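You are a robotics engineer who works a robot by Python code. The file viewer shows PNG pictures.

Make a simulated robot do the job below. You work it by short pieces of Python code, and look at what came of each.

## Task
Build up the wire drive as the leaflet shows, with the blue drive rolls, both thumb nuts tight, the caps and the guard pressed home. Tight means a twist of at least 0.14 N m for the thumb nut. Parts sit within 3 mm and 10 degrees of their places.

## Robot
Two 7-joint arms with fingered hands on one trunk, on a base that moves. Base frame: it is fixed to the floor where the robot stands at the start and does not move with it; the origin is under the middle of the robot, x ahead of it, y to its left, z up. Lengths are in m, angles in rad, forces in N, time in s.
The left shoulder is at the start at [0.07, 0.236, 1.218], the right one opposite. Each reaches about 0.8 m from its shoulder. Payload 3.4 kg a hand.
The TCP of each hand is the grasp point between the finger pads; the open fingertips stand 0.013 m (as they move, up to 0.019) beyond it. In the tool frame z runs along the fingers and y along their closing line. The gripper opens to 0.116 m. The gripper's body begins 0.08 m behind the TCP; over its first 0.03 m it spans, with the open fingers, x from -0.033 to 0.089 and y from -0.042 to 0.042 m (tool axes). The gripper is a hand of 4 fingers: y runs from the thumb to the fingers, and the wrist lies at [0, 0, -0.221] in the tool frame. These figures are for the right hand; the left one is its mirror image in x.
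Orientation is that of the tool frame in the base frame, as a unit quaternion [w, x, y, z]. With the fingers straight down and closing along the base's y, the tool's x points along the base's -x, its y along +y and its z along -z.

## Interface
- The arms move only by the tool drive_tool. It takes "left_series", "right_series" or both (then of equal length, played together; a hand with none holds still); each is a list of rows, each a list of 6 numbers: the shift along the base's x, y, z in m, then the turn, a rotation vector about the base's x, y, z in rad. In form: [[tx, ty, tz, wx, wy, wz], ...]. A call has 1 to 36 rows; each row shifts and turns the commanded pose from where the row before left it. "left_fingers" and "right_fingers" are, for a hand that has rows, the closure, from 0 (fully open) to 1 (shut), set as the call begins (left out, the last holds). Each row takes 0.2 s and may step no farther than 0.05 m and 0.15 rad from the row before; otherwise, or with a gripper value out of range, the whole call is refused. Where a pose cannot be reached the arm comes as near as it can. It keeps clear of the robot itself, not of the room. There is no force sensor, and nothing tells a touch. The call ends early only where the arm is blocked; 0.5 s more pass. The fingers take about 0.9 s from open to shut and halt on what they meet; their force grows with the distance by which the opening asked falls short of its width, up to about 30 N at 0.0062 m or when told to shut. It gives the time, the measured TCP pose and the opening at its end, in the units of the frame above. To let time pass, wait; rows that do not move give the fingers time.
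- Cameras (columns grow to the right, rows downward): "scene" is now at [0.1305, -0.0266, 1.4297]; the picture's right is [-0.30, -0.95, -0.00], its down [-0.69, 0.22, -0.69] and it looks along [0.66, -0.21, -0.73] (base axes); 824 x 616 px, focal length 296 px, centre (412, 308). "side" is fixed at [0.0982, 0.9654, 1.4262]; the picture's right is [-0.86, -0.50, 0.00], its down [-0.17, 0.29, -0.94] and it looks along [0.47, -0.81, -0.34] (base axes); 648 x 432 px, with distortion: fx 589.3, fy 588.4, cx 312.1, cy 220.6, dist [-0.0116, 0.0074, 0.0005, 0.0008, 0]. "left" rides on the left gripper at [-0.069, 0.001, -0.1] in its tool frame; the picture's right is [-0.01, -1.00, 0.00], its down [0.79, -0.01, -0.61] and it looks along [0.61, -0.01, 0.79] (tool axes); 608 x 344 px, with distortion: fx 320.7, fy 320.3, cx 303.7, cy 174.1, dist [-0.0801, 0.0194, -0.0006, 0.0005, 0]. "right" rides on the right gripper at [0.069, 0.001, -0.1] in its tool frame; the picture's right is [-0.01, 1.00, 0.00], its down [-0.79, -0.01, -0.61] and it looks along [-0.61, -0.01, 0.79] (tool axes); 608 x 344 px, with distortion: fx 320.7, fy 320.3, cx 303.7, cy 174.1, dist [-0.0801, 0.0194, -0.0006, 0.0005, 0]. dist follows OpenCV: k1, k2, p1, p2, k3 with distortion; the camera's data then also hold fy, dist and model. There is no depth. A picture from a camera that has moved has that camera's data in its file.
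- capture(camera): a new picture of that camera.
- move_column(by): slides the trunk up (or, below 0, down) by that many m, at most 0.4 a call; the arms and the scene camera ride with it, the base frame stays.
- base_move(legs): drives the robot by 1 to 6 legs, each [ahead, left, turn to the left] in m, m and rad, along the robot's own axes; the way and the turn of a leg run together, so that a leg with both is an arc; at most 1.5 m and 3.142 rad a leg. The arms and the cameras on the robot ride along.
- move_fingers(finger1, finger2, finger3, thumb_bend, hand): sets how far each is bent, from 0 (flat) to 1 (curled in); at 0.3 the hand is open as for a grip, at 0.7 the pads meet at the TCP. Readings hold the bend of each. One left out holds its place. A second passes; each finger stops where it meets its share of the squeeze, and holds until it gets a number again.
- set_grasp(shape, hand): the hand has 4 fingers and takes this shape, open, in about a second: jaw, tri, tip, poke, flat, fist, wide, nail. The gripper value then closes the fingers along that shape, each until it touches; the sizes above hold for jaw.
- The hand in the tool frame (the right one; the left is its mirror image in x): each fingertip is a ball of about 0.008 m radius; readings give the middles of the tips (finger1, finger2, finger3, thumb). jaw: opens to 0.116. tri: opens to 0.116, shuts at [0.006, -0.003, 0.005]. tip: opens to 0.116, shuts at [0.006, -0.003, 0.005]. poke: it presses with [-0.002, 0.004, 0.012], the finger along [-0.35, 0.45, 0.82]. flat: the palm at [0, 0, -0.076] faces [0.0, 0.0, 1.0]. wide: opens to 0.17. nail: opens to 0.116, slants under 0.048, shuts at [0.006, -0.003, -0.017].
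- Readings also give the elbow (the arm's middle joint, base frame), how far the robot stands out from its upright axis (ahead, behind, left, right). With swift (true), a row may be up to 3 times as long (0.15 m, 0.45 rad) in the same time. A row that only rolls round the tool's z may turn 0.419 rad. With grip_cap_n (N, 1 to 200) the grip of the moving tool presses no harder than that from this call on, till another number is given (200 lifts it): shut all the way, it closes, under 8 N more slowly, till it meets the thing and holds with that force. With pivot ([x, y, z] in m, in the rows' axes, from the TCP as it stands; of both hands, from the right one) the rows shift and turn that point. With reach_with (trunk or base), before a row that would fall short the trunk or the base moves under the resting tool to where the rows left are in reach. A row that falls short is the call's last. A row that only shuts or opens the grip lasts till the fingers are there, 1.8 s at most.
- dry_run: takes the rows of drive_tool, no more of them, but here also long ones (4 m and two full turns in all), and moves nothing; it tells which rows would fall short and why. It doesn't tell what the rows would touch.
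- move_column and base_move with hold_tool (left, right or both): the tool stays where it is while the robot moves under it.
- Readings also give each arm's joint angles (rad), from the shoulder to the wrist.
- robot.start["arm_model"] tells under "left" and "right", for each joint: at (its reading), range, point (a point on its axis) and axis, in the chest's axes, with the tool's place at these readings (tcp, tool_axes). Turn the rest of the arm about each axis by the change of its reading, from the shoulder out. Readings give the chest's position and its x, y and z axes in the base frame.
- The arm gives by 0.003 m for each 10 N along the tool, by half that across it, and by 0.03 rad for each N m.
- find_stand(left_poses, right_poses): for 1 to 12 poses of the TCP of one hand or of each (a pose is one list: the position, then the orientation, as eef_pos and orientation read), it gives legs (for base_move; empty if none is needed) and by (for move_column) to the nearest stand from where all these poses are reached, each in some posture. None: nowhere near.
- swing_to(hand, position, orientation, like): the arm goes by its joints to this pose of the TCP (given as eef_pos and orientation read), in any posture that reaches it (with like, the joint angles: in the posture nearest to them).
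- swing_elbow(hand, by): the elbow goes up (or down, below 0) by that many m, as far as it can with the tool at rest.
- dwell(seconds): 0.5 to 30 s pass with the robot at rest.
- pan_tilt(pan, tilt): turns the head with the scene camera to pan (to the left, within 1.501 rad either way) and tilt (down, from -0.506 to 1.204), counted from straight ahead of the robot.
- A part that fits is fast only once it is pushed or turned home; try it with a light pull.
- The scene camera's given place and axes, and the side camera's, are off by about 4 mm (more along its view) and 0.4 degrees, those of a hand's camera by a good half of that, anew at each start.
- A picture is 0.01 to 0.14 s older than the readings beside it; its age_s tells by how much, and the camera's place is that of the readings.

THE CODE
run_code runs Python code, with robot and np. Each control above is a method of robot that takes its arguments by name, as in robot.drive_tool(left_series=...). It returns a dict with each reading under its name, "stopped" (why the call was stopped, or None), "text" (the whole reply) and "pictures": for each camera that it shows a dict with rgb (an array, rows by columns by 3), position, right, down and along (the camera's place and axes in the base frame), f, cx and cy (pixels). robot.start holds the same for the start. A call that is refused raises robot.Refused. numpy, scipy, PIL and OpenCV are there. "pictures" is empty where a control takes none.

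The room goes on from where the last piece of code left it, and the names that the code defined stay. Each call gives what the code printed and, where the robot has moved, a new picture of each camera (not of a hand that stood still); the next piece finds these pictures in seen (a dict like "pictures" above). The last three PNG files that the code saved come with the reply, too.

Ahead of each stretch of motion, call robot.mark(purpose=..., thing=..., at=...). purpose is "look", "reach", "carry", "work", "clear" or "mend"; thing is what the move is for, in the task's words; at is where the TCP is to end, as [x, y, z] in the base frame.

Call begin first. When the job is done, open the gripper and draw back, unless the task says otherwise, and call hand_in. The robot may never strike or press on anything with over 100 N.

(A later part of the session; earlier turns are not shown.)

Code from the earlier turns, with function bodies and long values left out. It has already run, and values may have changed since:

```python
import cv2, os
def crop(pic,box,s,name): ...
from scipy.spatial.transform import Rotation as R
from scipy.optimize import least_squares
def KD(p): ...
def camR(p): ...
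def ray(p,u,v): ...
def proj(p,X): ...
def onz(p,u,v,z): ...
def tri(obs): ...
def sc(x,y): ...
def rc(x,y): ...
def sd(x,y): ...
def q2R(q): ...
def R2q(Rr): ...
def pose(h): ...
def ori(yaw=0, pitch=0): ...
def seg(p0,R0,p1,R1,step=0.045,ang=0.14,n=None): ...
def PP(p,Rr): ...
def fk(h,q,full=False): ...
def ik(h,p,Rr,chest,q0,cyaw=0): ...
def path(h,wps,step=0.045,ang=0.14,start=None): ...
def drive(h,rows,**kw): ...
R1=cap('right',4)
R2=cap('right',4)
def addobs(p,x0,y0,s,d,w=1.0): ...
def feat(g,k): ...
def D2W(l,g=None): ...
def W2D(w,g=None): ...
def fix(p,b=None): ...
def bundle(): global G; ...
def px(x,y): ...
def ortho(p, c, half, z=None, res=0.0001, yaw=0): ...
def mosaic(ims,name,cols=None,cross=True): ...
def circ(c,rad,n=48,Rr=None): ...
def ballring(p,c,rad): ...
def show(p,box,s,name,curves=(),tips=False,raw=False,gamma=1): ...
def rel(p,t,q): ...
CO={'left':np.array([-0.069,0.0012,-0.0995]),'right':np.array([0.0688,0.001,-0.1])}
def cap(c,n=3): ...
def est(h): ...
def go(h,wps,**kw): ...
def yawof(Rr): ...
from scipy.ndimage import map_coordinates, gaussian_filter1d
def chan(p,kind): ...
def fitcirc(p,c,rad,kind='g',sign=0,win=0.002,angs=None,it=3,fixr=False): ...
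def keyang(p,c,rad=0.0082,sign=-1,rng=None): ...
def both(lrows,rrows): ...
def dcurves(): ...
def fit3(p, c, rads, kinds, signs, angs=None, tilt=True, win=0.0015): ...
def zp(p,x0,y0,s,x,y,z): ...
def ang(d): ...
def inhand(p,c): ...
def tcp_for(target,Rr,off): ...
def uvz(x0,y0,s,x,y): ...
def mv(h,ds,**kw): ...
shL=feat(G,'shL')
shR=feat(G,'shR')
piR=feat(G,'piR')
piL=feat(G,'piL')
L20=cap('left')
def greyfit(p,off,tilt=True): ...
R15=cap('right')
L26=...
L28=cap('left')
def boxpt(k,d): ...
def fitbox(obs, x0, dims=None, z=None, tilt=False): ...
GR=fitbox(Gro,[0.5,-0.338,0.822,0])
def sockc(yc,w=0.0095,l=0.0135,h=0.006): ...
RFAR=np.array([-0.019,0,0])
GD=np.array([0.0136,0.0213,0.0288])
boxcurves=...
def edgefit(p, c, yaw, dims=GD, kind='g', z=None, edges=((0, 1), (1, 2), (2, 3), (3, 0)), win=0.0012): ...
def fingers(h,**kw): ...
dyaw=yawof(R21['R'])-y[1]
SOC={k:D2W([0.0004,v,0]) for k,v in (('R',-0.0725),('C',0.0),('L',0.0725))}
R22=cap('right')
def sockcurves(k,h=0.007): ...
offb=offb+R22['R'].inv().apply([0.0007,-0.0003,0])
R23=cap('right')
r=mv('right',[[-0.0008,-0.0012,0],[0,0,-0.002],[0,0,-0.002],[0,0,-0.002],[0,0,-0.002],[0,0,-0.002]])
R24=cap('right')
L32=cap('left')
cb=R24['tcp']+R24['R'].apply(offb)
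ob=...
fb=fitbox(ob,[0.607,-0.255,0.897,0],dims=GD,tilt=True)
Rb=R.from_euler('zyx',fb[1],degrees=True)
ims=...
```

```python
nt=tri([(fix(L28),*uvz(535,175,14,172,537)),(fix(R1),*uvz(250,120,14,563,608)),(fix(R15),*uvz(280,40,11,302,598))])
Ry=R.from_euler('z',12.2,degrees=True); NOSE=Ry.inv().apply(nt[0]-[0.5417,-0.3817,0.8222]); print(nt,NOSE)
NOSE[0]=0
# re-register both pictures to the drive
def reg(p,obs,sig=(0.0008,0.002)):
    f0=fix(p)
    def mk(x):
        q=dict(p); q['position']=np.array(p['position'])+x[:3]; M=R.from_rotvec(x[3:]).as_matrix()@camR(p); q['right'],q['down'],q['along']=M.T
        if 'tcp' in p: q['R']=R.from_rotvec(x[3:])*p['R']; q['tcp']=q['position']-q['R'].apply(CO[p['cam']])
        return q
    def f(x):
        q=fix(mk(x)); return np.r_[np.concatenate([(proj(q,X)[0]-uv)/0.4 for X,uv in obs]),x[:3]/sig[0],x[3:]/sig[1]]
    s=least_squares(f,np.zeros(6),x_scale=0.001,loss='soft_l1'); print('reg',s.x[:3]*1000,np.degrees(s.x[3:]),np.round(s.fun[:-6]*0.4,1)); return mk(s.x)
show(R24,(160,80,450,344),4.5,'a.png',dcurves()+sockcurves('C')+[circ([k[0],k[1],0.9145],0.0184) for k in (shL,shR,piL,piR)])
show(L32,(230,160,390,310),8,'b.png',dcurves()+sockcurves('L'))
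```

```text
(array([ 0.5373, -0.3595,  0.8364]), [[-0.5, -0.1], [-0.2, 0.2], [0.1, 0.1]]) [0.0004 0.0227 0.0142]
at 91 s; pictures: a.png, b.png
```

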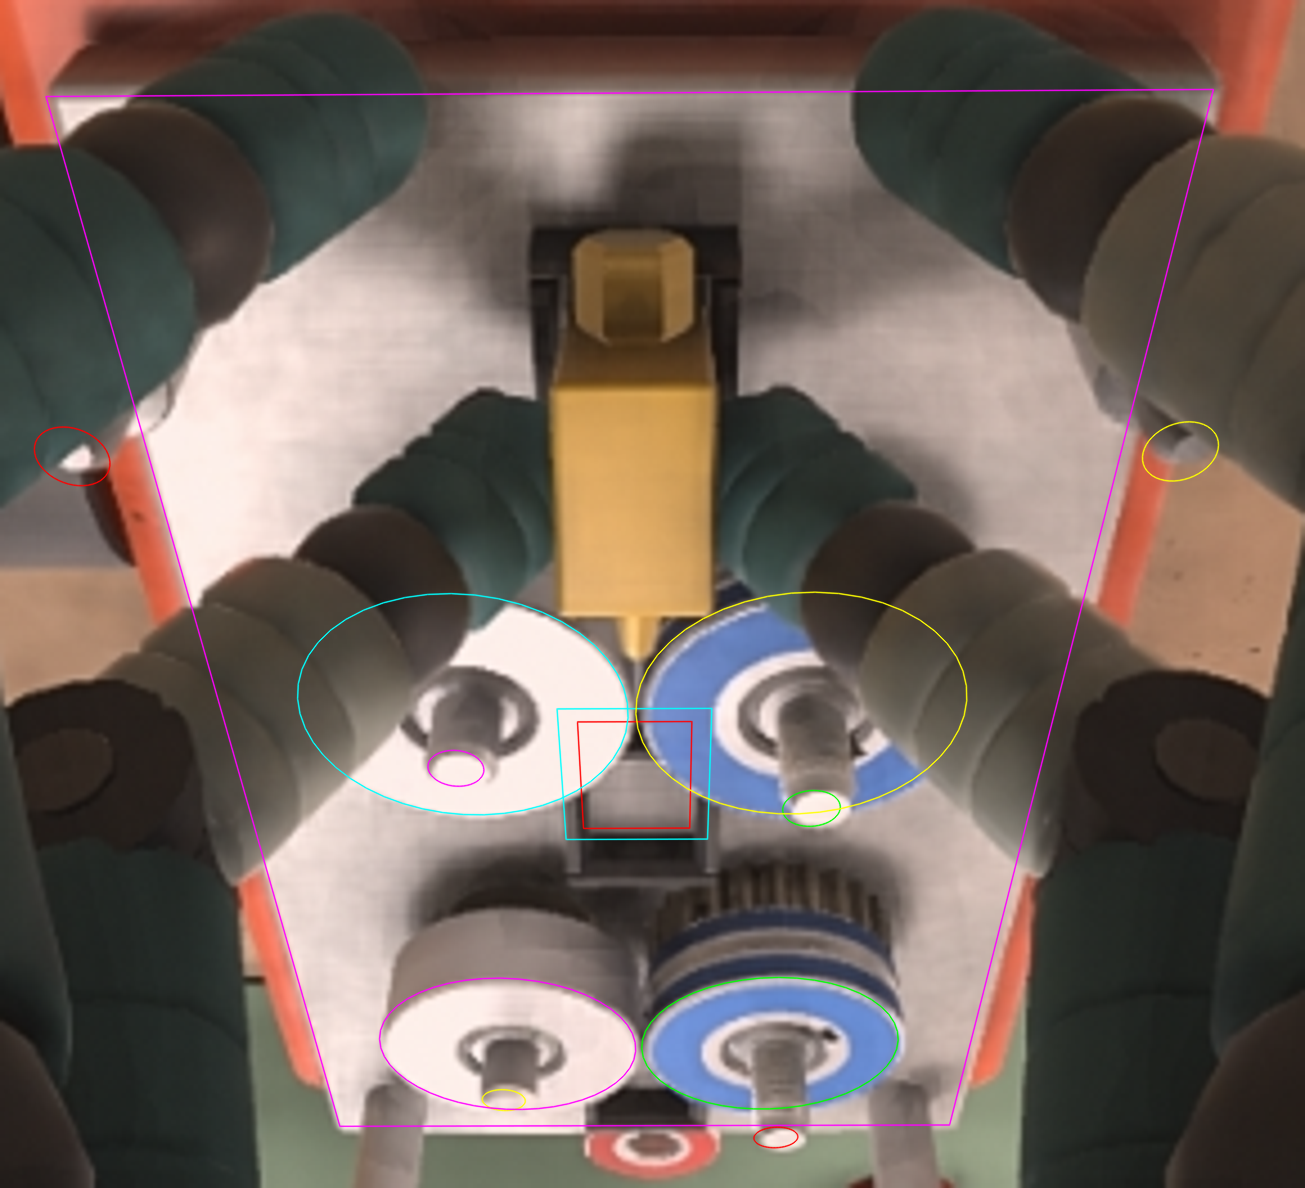

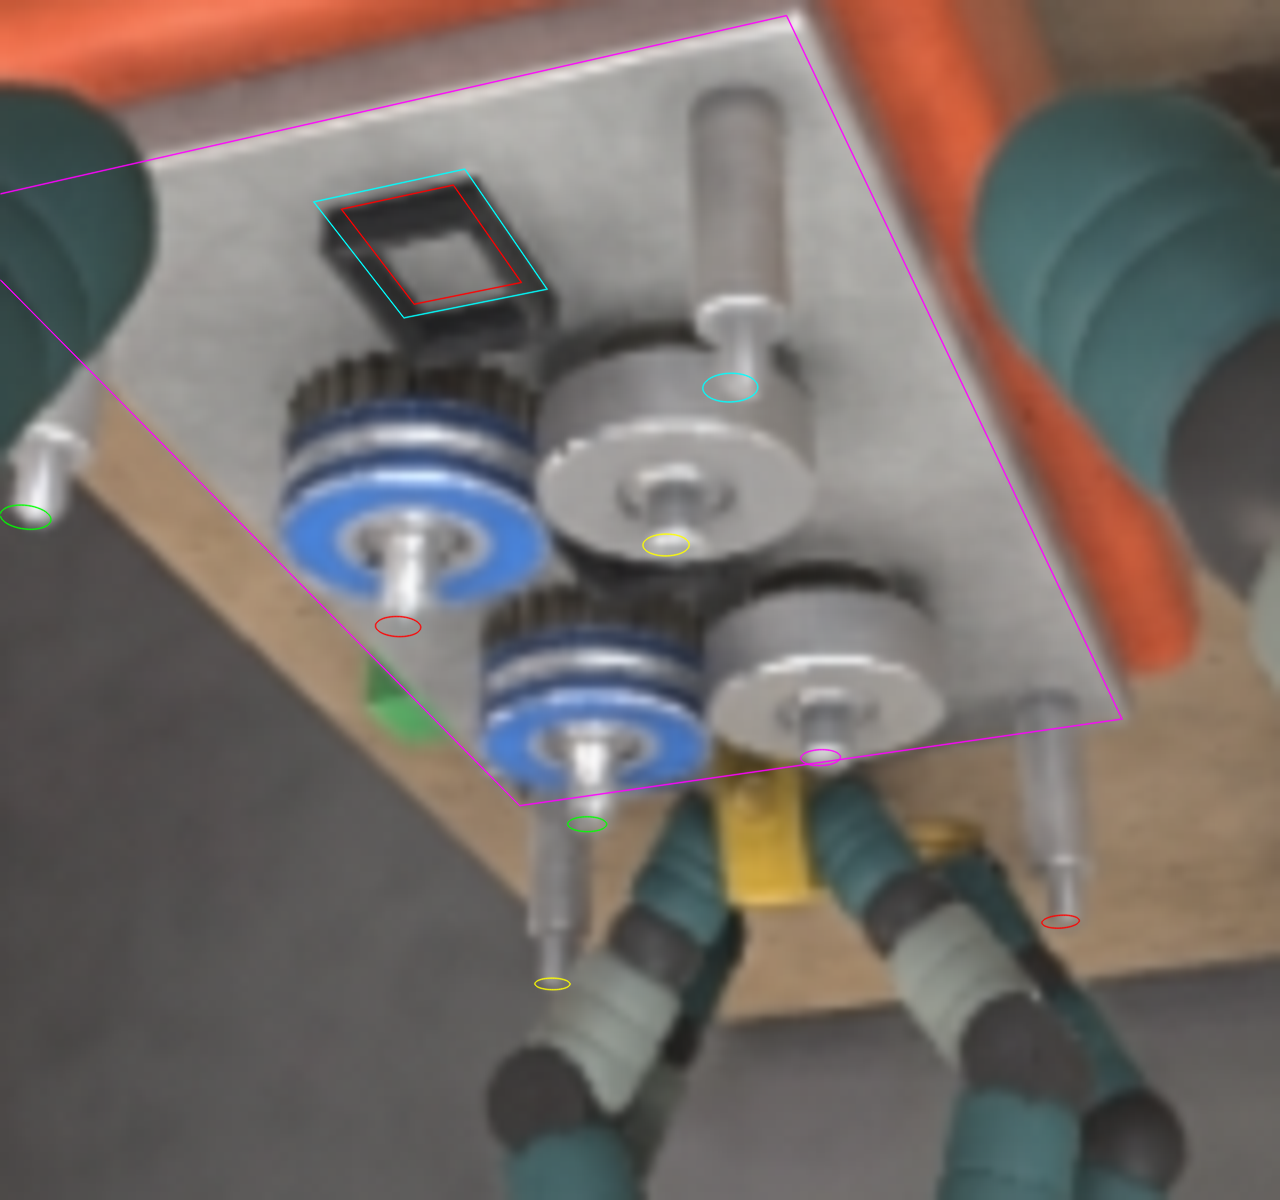

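```python
def U(x0,y0,s,x,y): return np.array(uvz(x0,y0,s,x,y))
R24r=reg(R24,[(feat(G,'shR'),U(160,80,4.5,817,808)),(feat(G,'piR'),U(160,80,4.5,461,770)),(feat(G,'shL'),U(160,80,4.5,780,1139)),(feat(G,'piL'),U(160,80,4.5,508,1102)),(feat(G,'poFR'),U(160,80,4.5,80,458)),(feat(G,'poNR'),U(160,80,4.5,1188,448)),(feat(G,'cNR'),U(160,80,4.5,1220,90)),(feat(G,'cFR'),U(160,80,4.5,51,97))])
L32r=reg(L32,[(feat(G,'shL'),U(230,160,8,403,622)),(feat(G,'piL'),U(230,160,8,672,543)),(feat(G,'shR'),U(230,160,8,592,822)),(feat(G,'piR'),U(230,160,8,826,755)),(feat(G,'poFL'),U(230,160,8,736,388)),(feat(G,'poNL'),U(230,160,8,31,517)),(feat(G,'poFR'),U(230,160,8,1066,918)),(feat(G,'poNR'),U(230,160,8,552,982)),(feat(G,'cFL'),U(230,160,8,795,17))])
nk=(0,NOSE[1]/(GD[1]/2),NOSE[2]/GD[2])
ob=[(R24r,250,95,9,{(1,-1,1):(290,637),(-1,-1,1):(626,637),(-1,1,1):(616,1098),(1,1,1):(307,1098)}),(R24r,240,95,8,{nk:(493,1048)}),
    (L32r,270,220,10,{(-1,1,1):(510,531),(1,1,1):(615,522),nk:(534,395)})]
fb=fitbox(ob,[0.607,-0.255,0.897,0],dims=GD,tilt=True); print(fb)
Rb=R.from_euler('zyx',fb[1],degrees=True)
for k in ((0,1,0),(0,-1,0),(0,0,1)): print(k,(W2D(fb[0]+Rb.apply(boxpt(k,GD)))-[0,-0.0725,0])*1000)
pin=R24r['tcp']+R24r['R'].apply([-0.019,0,0.005]); print('pinch',(W2D(pin)-[0,-0.0725,0])*1000,Rb.inv().apply(pin-fb[0])*1000)
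show(R24r,(240,95,370,250),8,'b.png',boxcurves(fb[0],Rb)+sockcurves('R')+[np.array([fb[0]+Rb.apply(NOSE)])],gamma=0.6)
```

```text
reg [0.6228 0.1172 0.0132] [-0.0546  0.0354 -0.0184] [ 0.1  0.3  0.1 -0.2  0.1 -0.1  0.  -0.1 -0.2 -0.2 -0.   0.8 -0.2 -0.1  0.1 -0. ]
reg [-0.4364  0.3762 -0.0544] [-0.044   0.0482 -0.0137] [ 0.1  0.4 -0.1  0.1 -0.   0.  -0.1  0.1  0.1 -0.2  0.1 -0.2 -0.2  0.2  0.6 -0.  -0.3 -0.3]
(array([ 0.6078, -0.2597,  0.9008]), array([-1.1147, -0.9148, 17.6514]), array([0.0136, 0.0213, 0.0288]), 0.4452409649819038)
(0, 1, 0) [ 0.3223 12.9001  9.5947]
(0, -1, 0) [ 0.2084 -7.3951  3.1309]
(0, 0, 1) [-0.0652 -5.9851 33.8034]
pinch [-0.758  -0.3223 24.6494] [-0.8266  2.6141 18.368 ]
at 91 s; pictures: b.png
```

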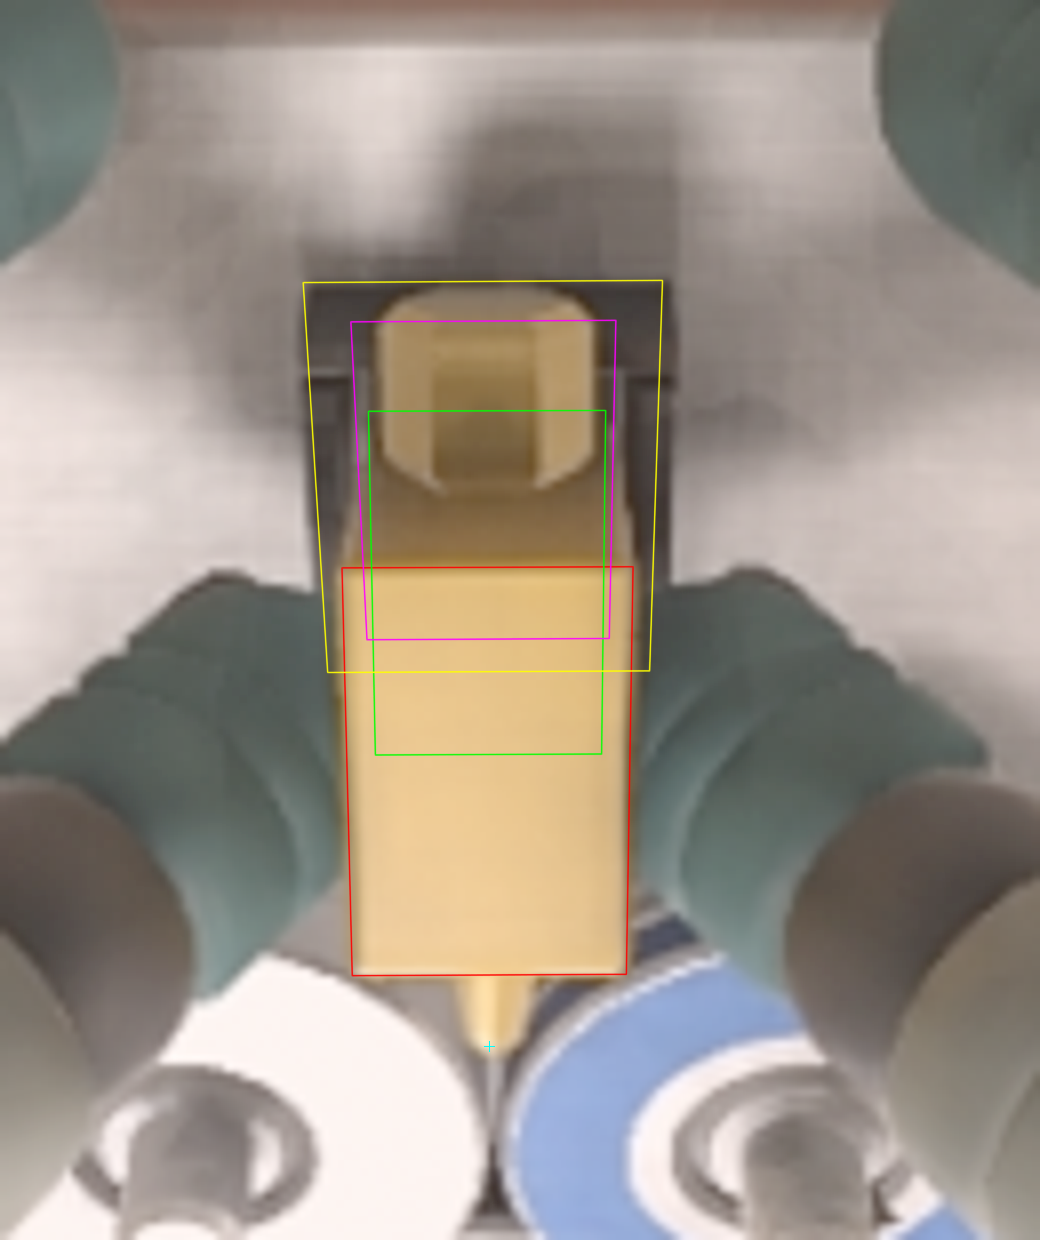

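```python
RD=R.from_euler('z',G['yaw'])
def gpose(k,A,th,x=0.0002):
    Rg=RD*R.from_euler('x',th,degrees=True)
    a=SOC[k]+RD.apply([x-0.0004,A[0]/1000,A[1]/1000])
    return a-Rg.apply(boxpt((0,-1,0),GD)),Rg
def hand_for(gp,offb,Roff):
    Rh=gp[1]*Roff.inv(); return gp[0]-Rh.apply(offb),Rh
Rb0=RD*R.from_euler('x',fb[1][2],degrees=True)
offb=inhand(R24r,fb[0]); Roff=R24r['R'].inv()*Rb0
wps=[hand_for(gpose('R',A,th),offb,Roff) for A,th in (((-8.3,5.2),17.6),((-10.0,5.4),14),((-11.0,5.4),10.5))]
rows=path('right',[(p,Rr,0.004) for p,Rr in wps],ang=0.035,start=(R24r['tcp'],R24r['R'])); print(np.array(rows))
robot.mark(purpose="mend", thing="yellow wire guide", at=[float(x) for x in hand_for(gpose('R',(-10.65,0),0),offb,Roff)[0]])
r=drive('right',rows)
R25=cap('right');L33=cap('left')
cb=R25['tcp']+R25['R'].apply(offb); Rb=R25['R']*Roff
print((W2D(cb+Rb.apply(boxpt((0,-1,0),GD)))-[0,-0.0725,0])*1000,r['right_fingertips'])
show(R25,(240,95,370,250),8,'a.png',boxcurves(cb,Rb)+sockcurves('R')+[np.array([cb+Rb.apply(NOSE)])],gamma=0.6)
show(L33,(270,220,380,310),10,'b.png',boxcurves(cb,Rb))
```

```text
[[-0.0001 -0.0009  0.0021 -0.0009  0.      0.    ]
 [-0.     -0.      0.0004 -0.0314  0.0005  0.    ]
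 [-0.     -0.      0.0004 -0.0314  0.0005  0.    ]
 [ 0.      0.0003  0.0003 -0.0305  0.0005 -0.    ]
 [ 0.      0.0003  0.0003 -0.0305  0.0005 -0.    ]]
right stopped None t 92.0 pos [ 0.6058 -0.2823  0.9264] rot [-5.46  5.46 88.66] w 0.0335 q [0.74, 1.094, -0.958, 2.293, -1.997, 1.789, 1.079]
[ -0.4999 -11.6111   3.8939] [[0.0192, 0.0238, 0.0045], [-0.0189, 0.0101, 0.0054], [-0.019, -0.0131, 0.0069], [0.0194, -0.0251, 0.0041]]
at 92 s; pictures: scene, right, side, a.png, b.png
```

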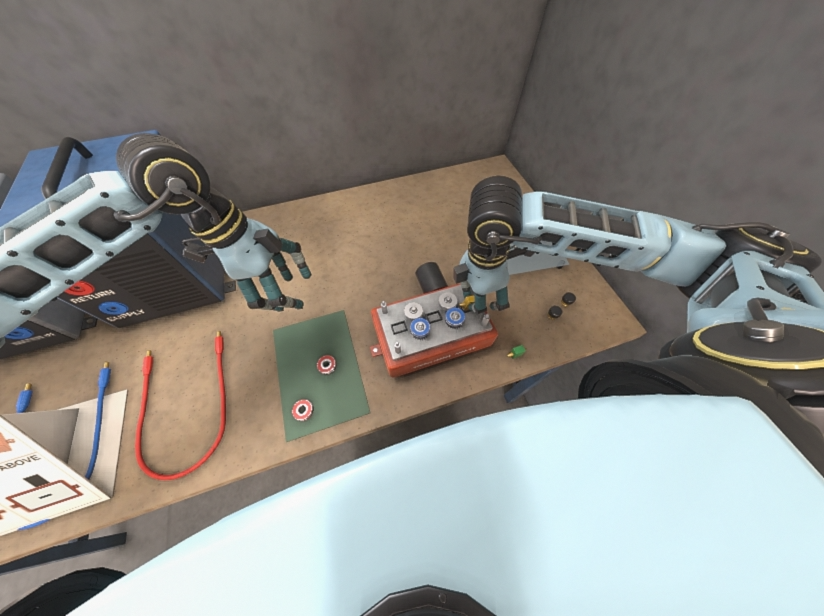

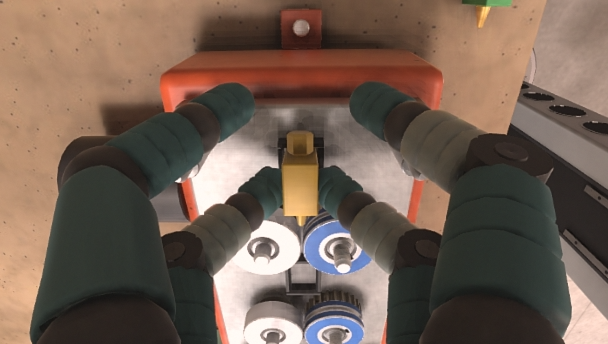

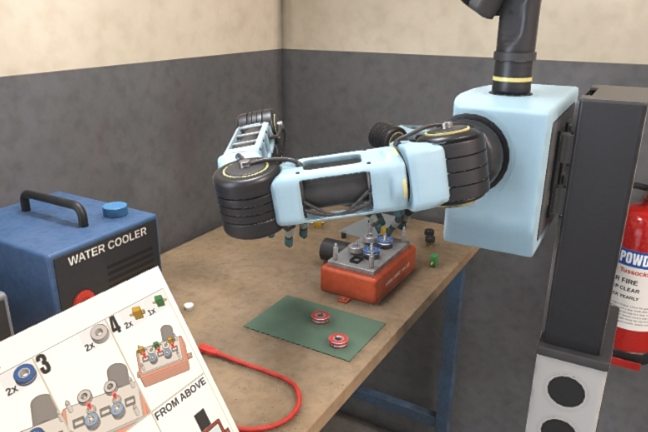

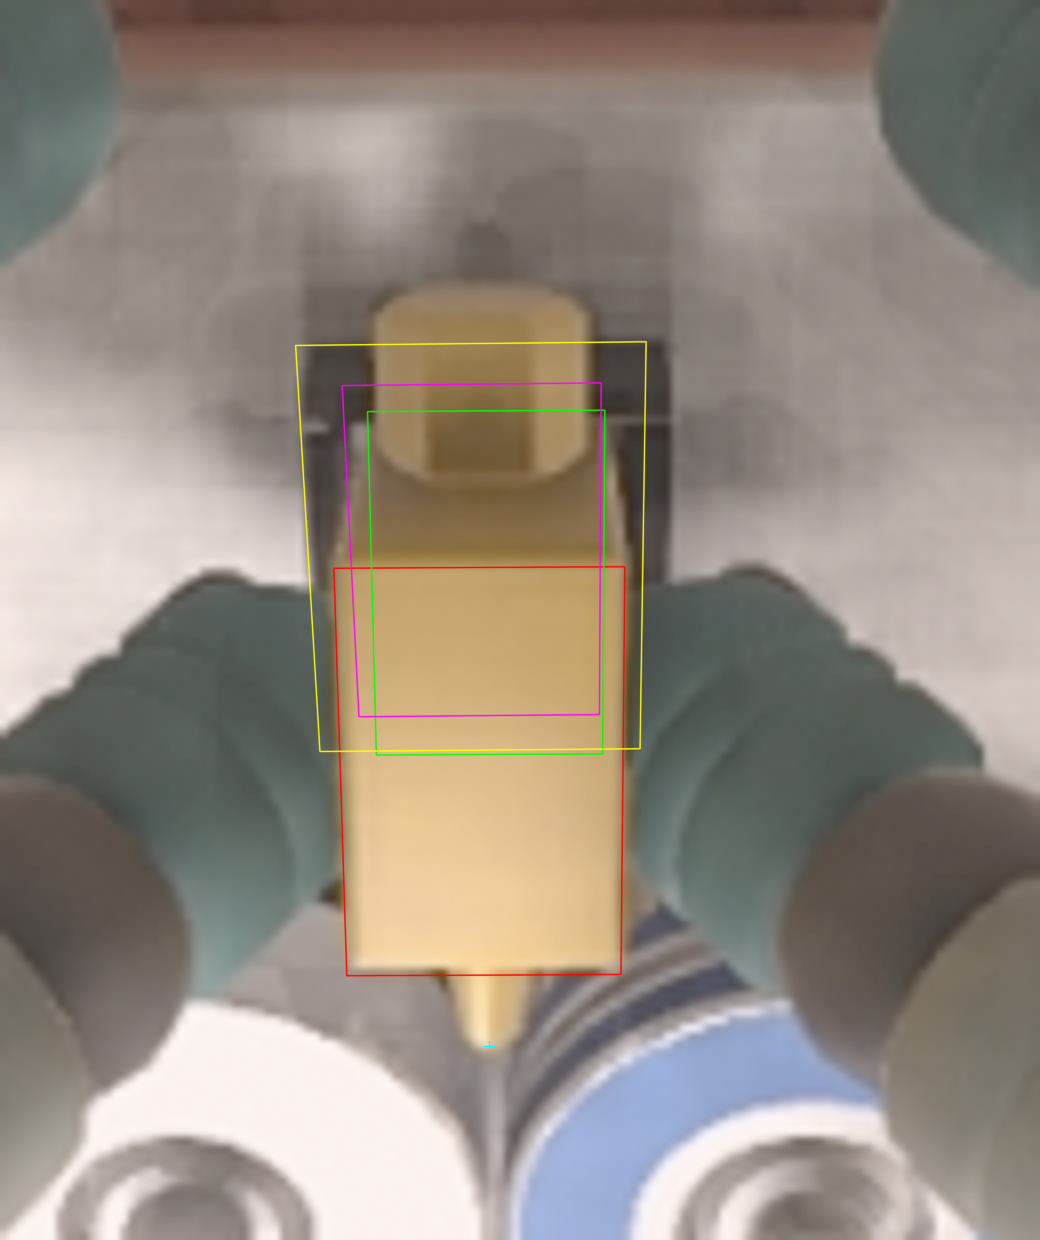

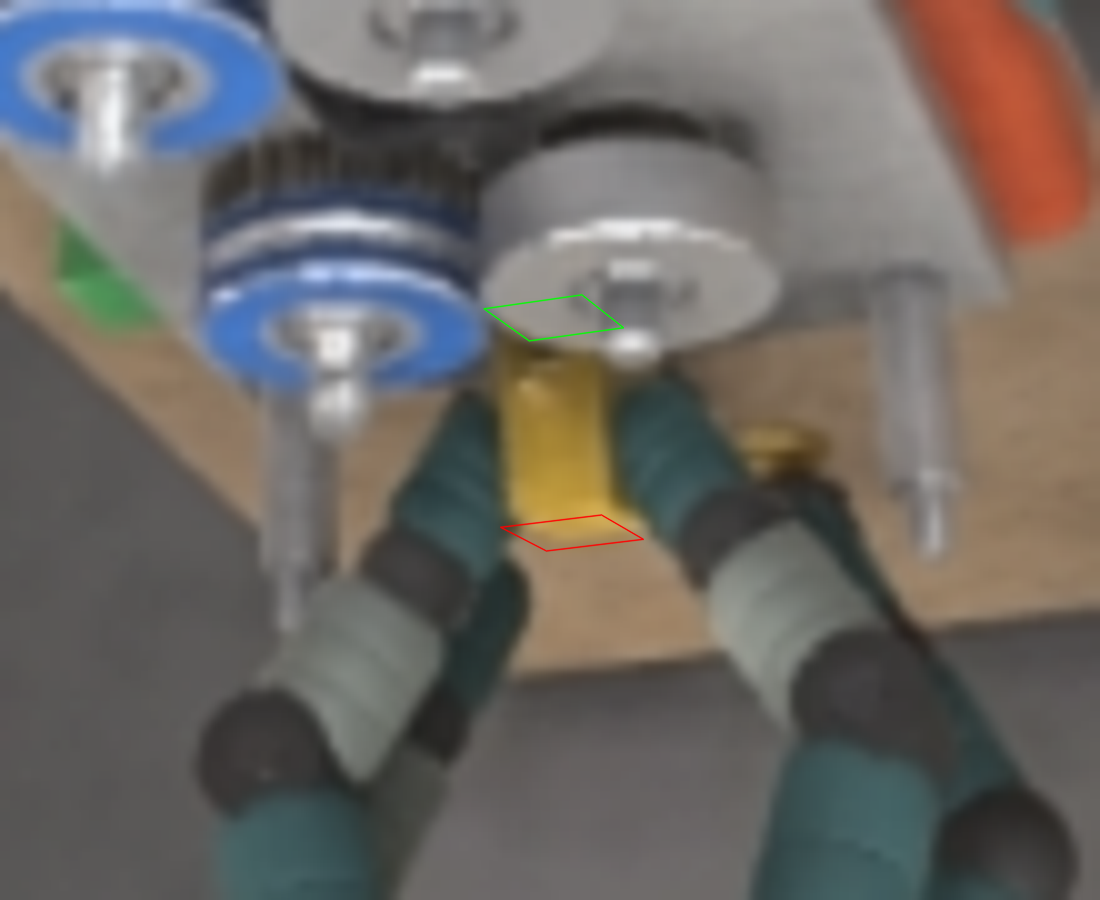

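```python
def blobc(p,X,rad=3,sign=1):
    # centre of the bright tip near the projection of X
    uv=proj(fix(p),X)[0]; I=chan(p,'g'); 
    g=np.arange(-rad-1.5,rad+1.6,0.25); UU,VV=np.meshgrid(g,g)
    for it in range(3):
        v=map_coordinates(I,[uv[1]+VV,uv[0]+UU],order=1); m=(UU**2+VV**2<(rad+1.5)**2)
        th=0.5*(np.percentile(v[m],95)+np.percentile(v[m],25)); w=np.clip(v-th,0,None)*m
        uv=uv+[(w*UU).sum()/w.sum(),(w*VV).sum()/w.sum()]
    return uv
show(R25,(150,80,460,344),4.5,'a.png',dcurves()+sockcurves('C')+[circ([k[0],k[1],0.9145],0.0184) for k in (shL,shR,piL,piR)])
L33r=dict(L32r); L33r['rgb']=L33['rgb']
ob=[(R25,240,95,8,{(1,-1,1):(337,553),(-1,-1,1):(630,553),(-1,1,1):(620,968),(1,1,1):(348,968),nk:(488,1044)}),
    (L33r,270,220,10,{(-1,1,1):(512,523),(1,1,1):(611,516),nk:(528,385)})]
fb=fitbox(ob,[0.607,-0.255,0.897,0],dims=GD,tilt=True); print(fb)
Rb=R.from_euler('zyx',fb[1],degrees=True)
for k in ((0,1,0),(0,-1,0),(0,0,1)): print(k,(W2D(fb[0]+Rb.apply(boxpt(k,GD)))-[0,-0.0725,0])*1000)
```

```text
(array([ 0.6071, -0.2634,  0.9   ]), array([-1.6377, -0.7113, 11.7918]), array([0.0136, 0.0213, 0.0288]), 0.28575659373951795)
(0, 1, 0) [-0.2279  9.4214  7.7478]
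(0, -1, 0) [ -0.5281 -11.4258   3.3894]
(0, 0, 1) [-0.6484 -6.8918 33.7586]
at 92 s; pictures: a.png
```

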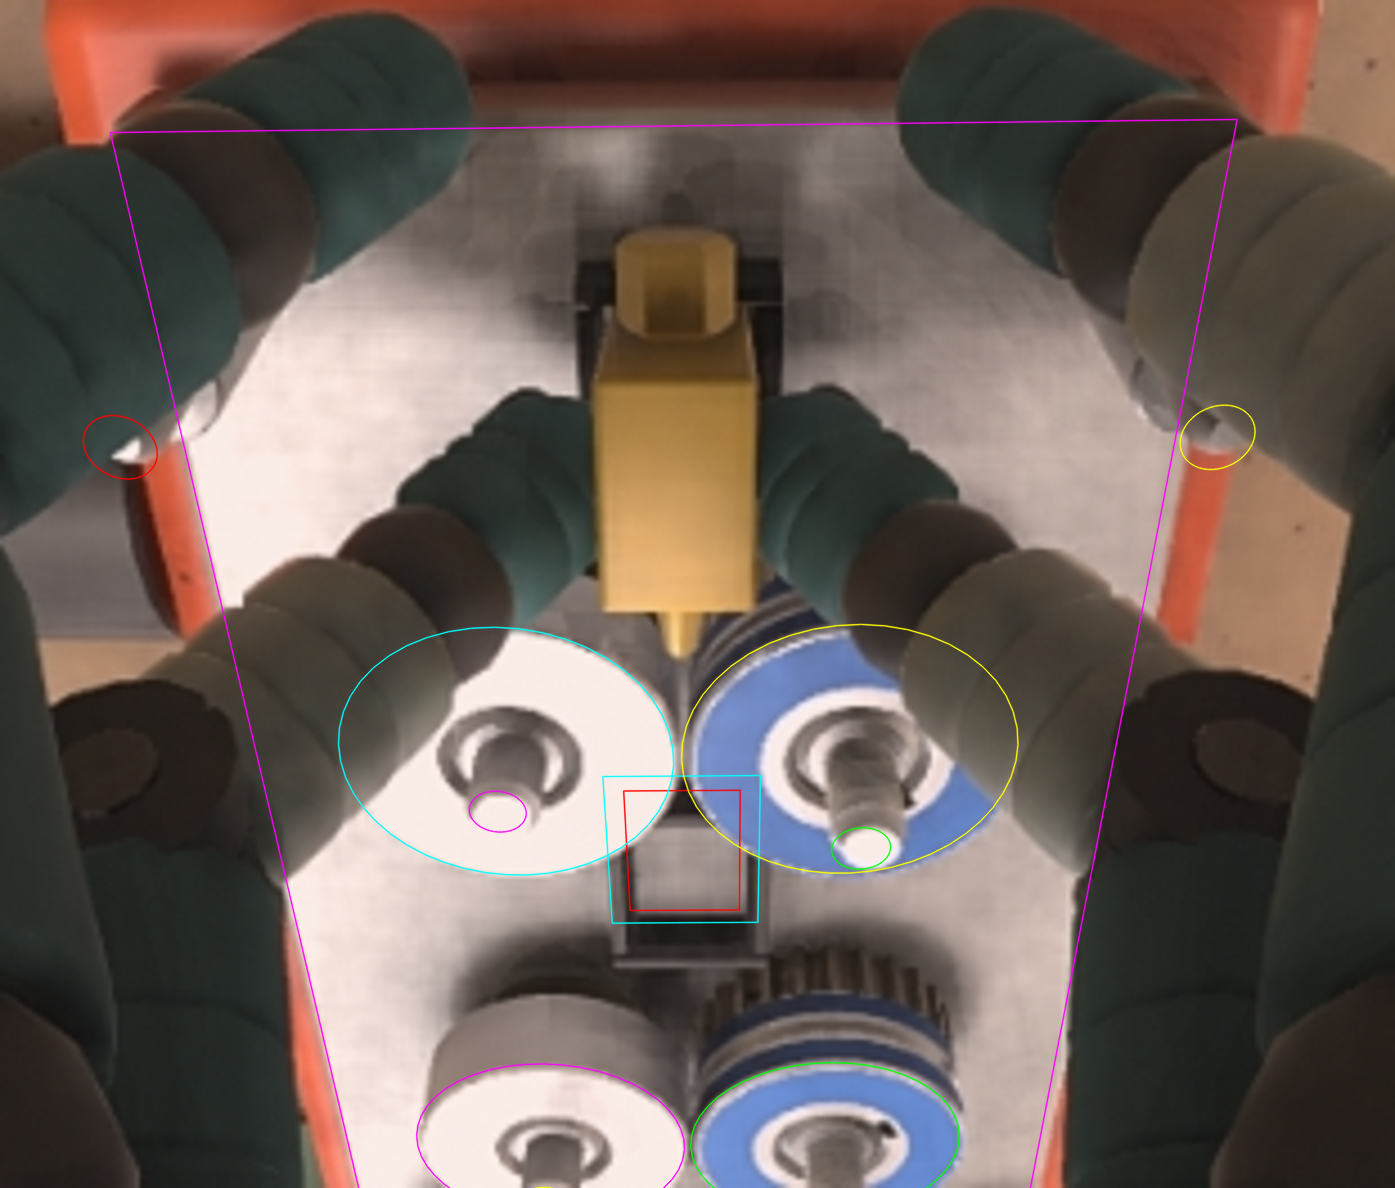

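```python
Rb0=RD*R.from_euler('x',fb[1][2],degrees=True)
offb=inhand(R25,fb[0]); Roff=R25['R'].inv()*Rb0
wps=[hand_for(gpose('R',A,th,x=-0.0002),offb,Roff) for A,th in (((-11.2,3.4),7),((-11.0,3.0),2.5),((-10.8,2.0),0),((-10.7,-0.8),0))]
rows=path('right',[(p,Rr,0.0015) for p,Rr in wps],ang=0.045,start=(R25['tcp'],R25['R'])); print(len(rows))
r=drive('right',rows)
R26=cap('right');L34=cap('left')
cb=R26['tcp']+R26['R'].apply(offb); Rb=R26['R']*Roff
print((W2D(cb+Rb.apply(boxpt((0,-1,0),GD)))-[0,-0.0725,0])*1000,r['right_fingertips'])
show(R26,(240,95,370,250),8,'a.png',boxcurves(SOC['R'],RD)+sockcurves('R')+[np.array([SOC['R']+RD.apply(NOSE)])],gamma=0.6)
L34r=dict(L32r); L34r['rgb']=L34['rgb']
show(L34r,(270,220,380,310),10,'b.png',boxcurves(SOC['R'],RD))
```

```text
8
right stopped None t 94.0 pos [ 0.607  -0.2746  0.9241] rot [-14.39  14.65  88.01] w 0.0335 q [1.004, 0.955, -1.283, 2.244, -2.046, 1.93, 1.234]
[ 1.0777 -9.3046  0.0599] [[0.0192, 0.0238, 0.0045], [-0.0189, 0.0101, 0.0054], [-0.019, -0.0131, 0.0069], [0.0194, -0.0251, 0.0041]]
at 94 s; pictures: scene, right, side, a.png, b.png
```

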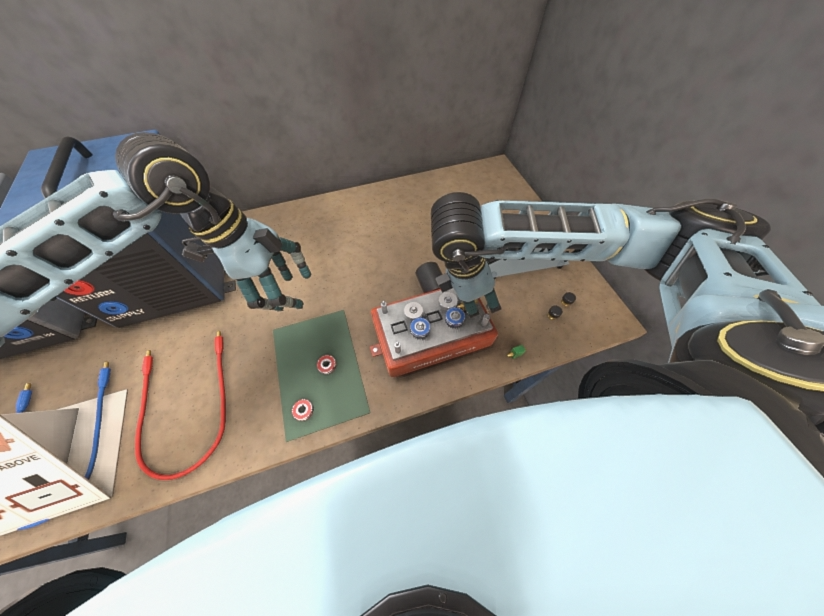

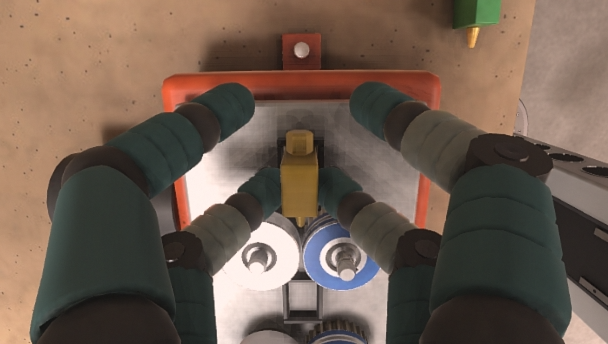

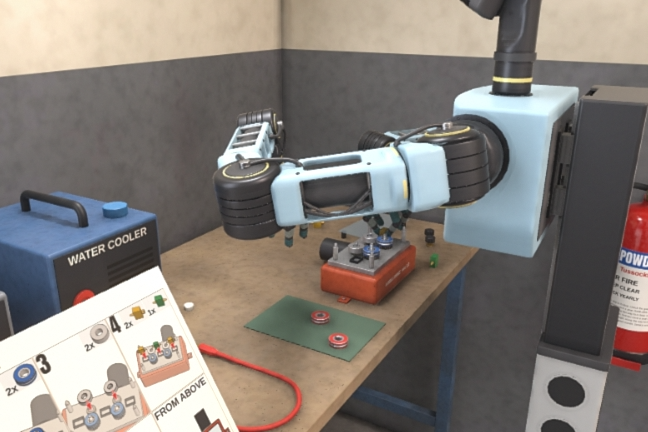

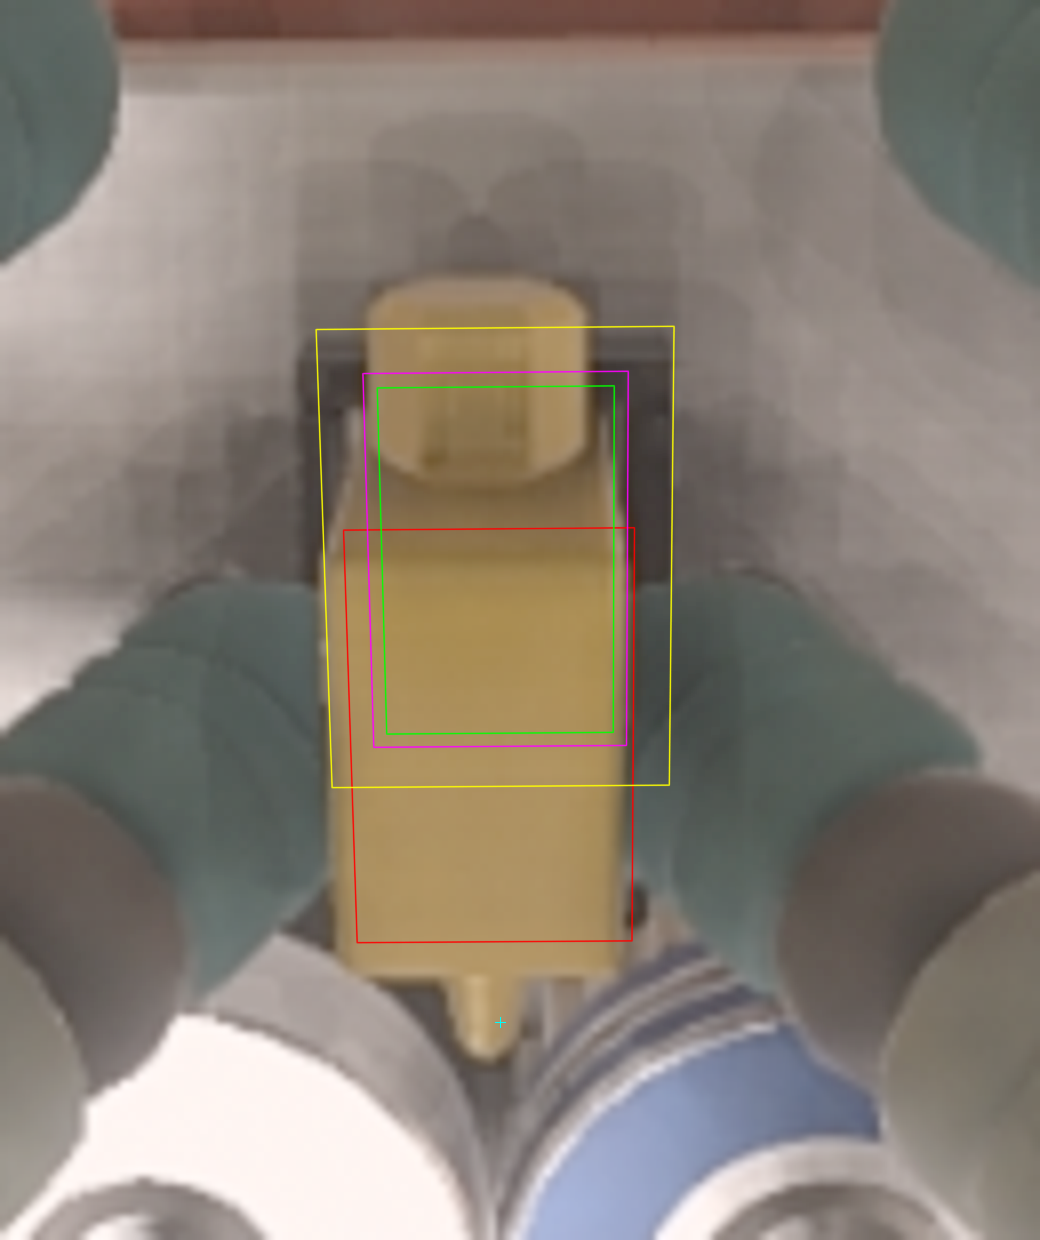

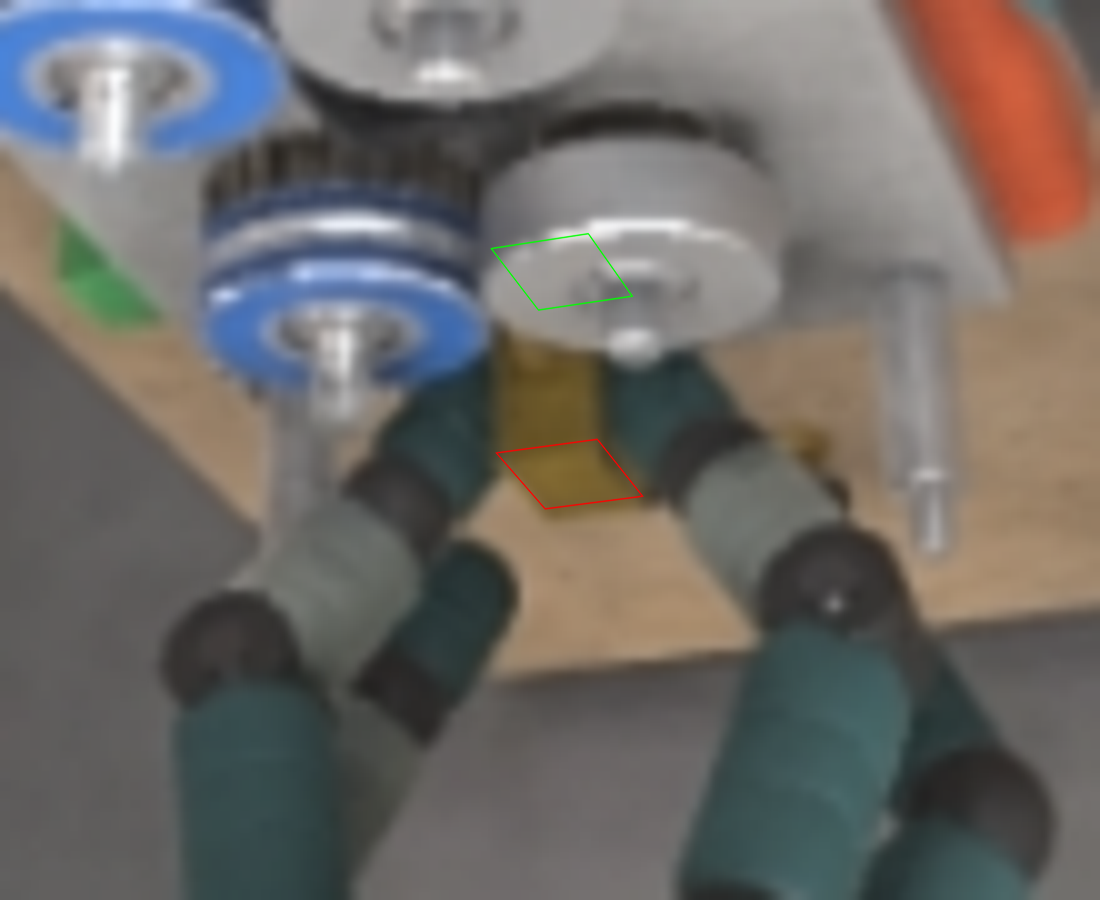

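```python
robot.mark(purpose="clear", thing="yellow wire guide", at=[0.607,-0.28,0.96])
r=fingers('right',finger2=0.59,finger3=0.59)
q=np.array(r['right_joint angles']); q[3]=2.513; T,pts=fk('right',q,True); print('min',np.linalg.norm(pts[5]-pts[1]),r['chest position'])
p0,R0_=est('right')
gr=np.r_[GR[0][:2],0.8218]; Rg=ori(90+GR[1][0]); tg=tcp_for([gr[0],gr[1],0.8505],Rg,RFAR)
wps=[(p0+[0,0,0.03],None,0.012),([0.585,-0.35,0.965],ori(90)),([0.53,-0.39,0.905],Rg),(tg+[0,-0.026,0.022],Rg,0.025)]
print(robot.dry_run(right_series=path('right',wps+[(tg,Rg,0.01)]))['text'])
```

```text
right t 95.3 None bend [0.59, 0.62, 0.59, 0.59] [[0.0192, 0.0238, 0.0045], [-0.0192, 0.0198, 0.0048], [-0.0182, -0.0234, 0.004], [0.0194, -0.0251, 0.0041]] [0.6061, -0.2753, 0.9229]
min 0.23475593273427742 [0.2539, -0.0394, 1.2187]
every row is in reach
right fingertips at the last pose, as now bent (base frame): [[0.48, -0.378, 0.846], [0.484, -0.34, 0.845], [0.527, -0.339, 0.846], [0.528, -0.377, 0.846]]
at 95 s; pictures: scene, side
```

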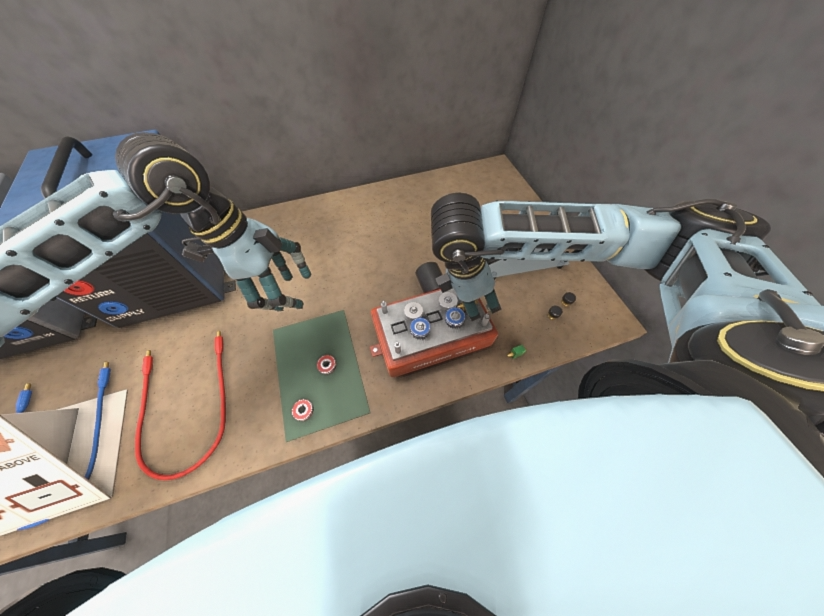

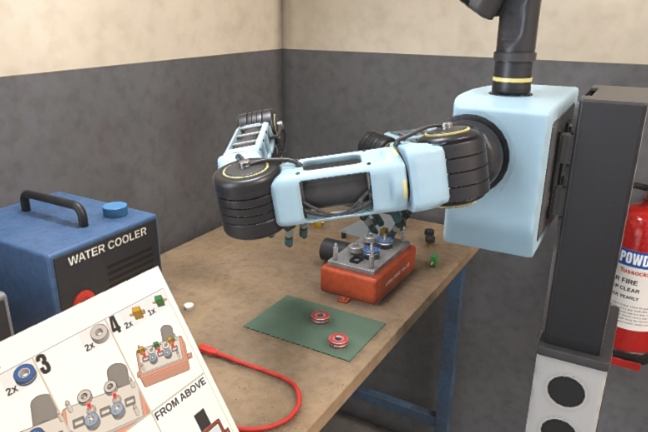

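```python
r=go('right',[(p0+[0,0,0.036],None,0.012)])
R27=cap('right')
robot.mark(purpose="reach", thing="green wire guide", at=[float(x) for x in tg])
r=go('right',[([0.585,-0.36,0.965],ori(90)),([0.525,-0.395,0.905],Rg),(tg+[0,-0.026,0.022],Rg,0.025)],right_fingers=0.25)
R28=cap('right');L35=cap('left')
g=edgefit(R28,gr,GR[1][0],win=0.002,kind='g'); print(g,r['right_fingertips'],r['right_bend'])
show(R27,(240,60,370,215),7,'a.png',boxcurves(SOC['R'],RD)+sockcurves('R'),gamma=0.6)
show(R28,(150,70,460,260),4,'b.png',boxcurves(g[0],R.from_euler('z',g[1],degrees=True)),tips=True)
L35r=dict(L32r); L35r['rgb']=L35['rgb']
show(L35r,(270,220,380,310),10,'c.png',boxcurves(SOC['R'],RD))
```

```text
right stopped None t 96.8 pos [ 0.6047 -0.2745  0.9595] rot [-14.4   14.91  87.91] w 0.0335 q [1.204, 0.977, -1.365, 2.278, -1.888, 1.939, 1.276]
right stopped None t 98.8 pos [ 0.505  -0.3856  0.873 ] rot [-0.   -0.13 90.81] w 0.0875 q [0.885, 1.82, -1.492, 2.475, -1.963, 1.086, 0.75]
(array([ 0.5032, -0.3397,  0.8218]), np.float64(0.44200691133893355), np.float64(0.1798365464943518), 0.08146279931058129, 56) [[0.0189, 0.0515, 0.0058], [-0.0188, 0.0507, 0.0046], [-0.0193, -0.0508, 0.0049], [0.0198, -0.0523, 0.005]] [0.4, 0.4, 0.4, 0.4]
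at 99 s; pictures: scene, right, side, a.png, b.png, c.png
```

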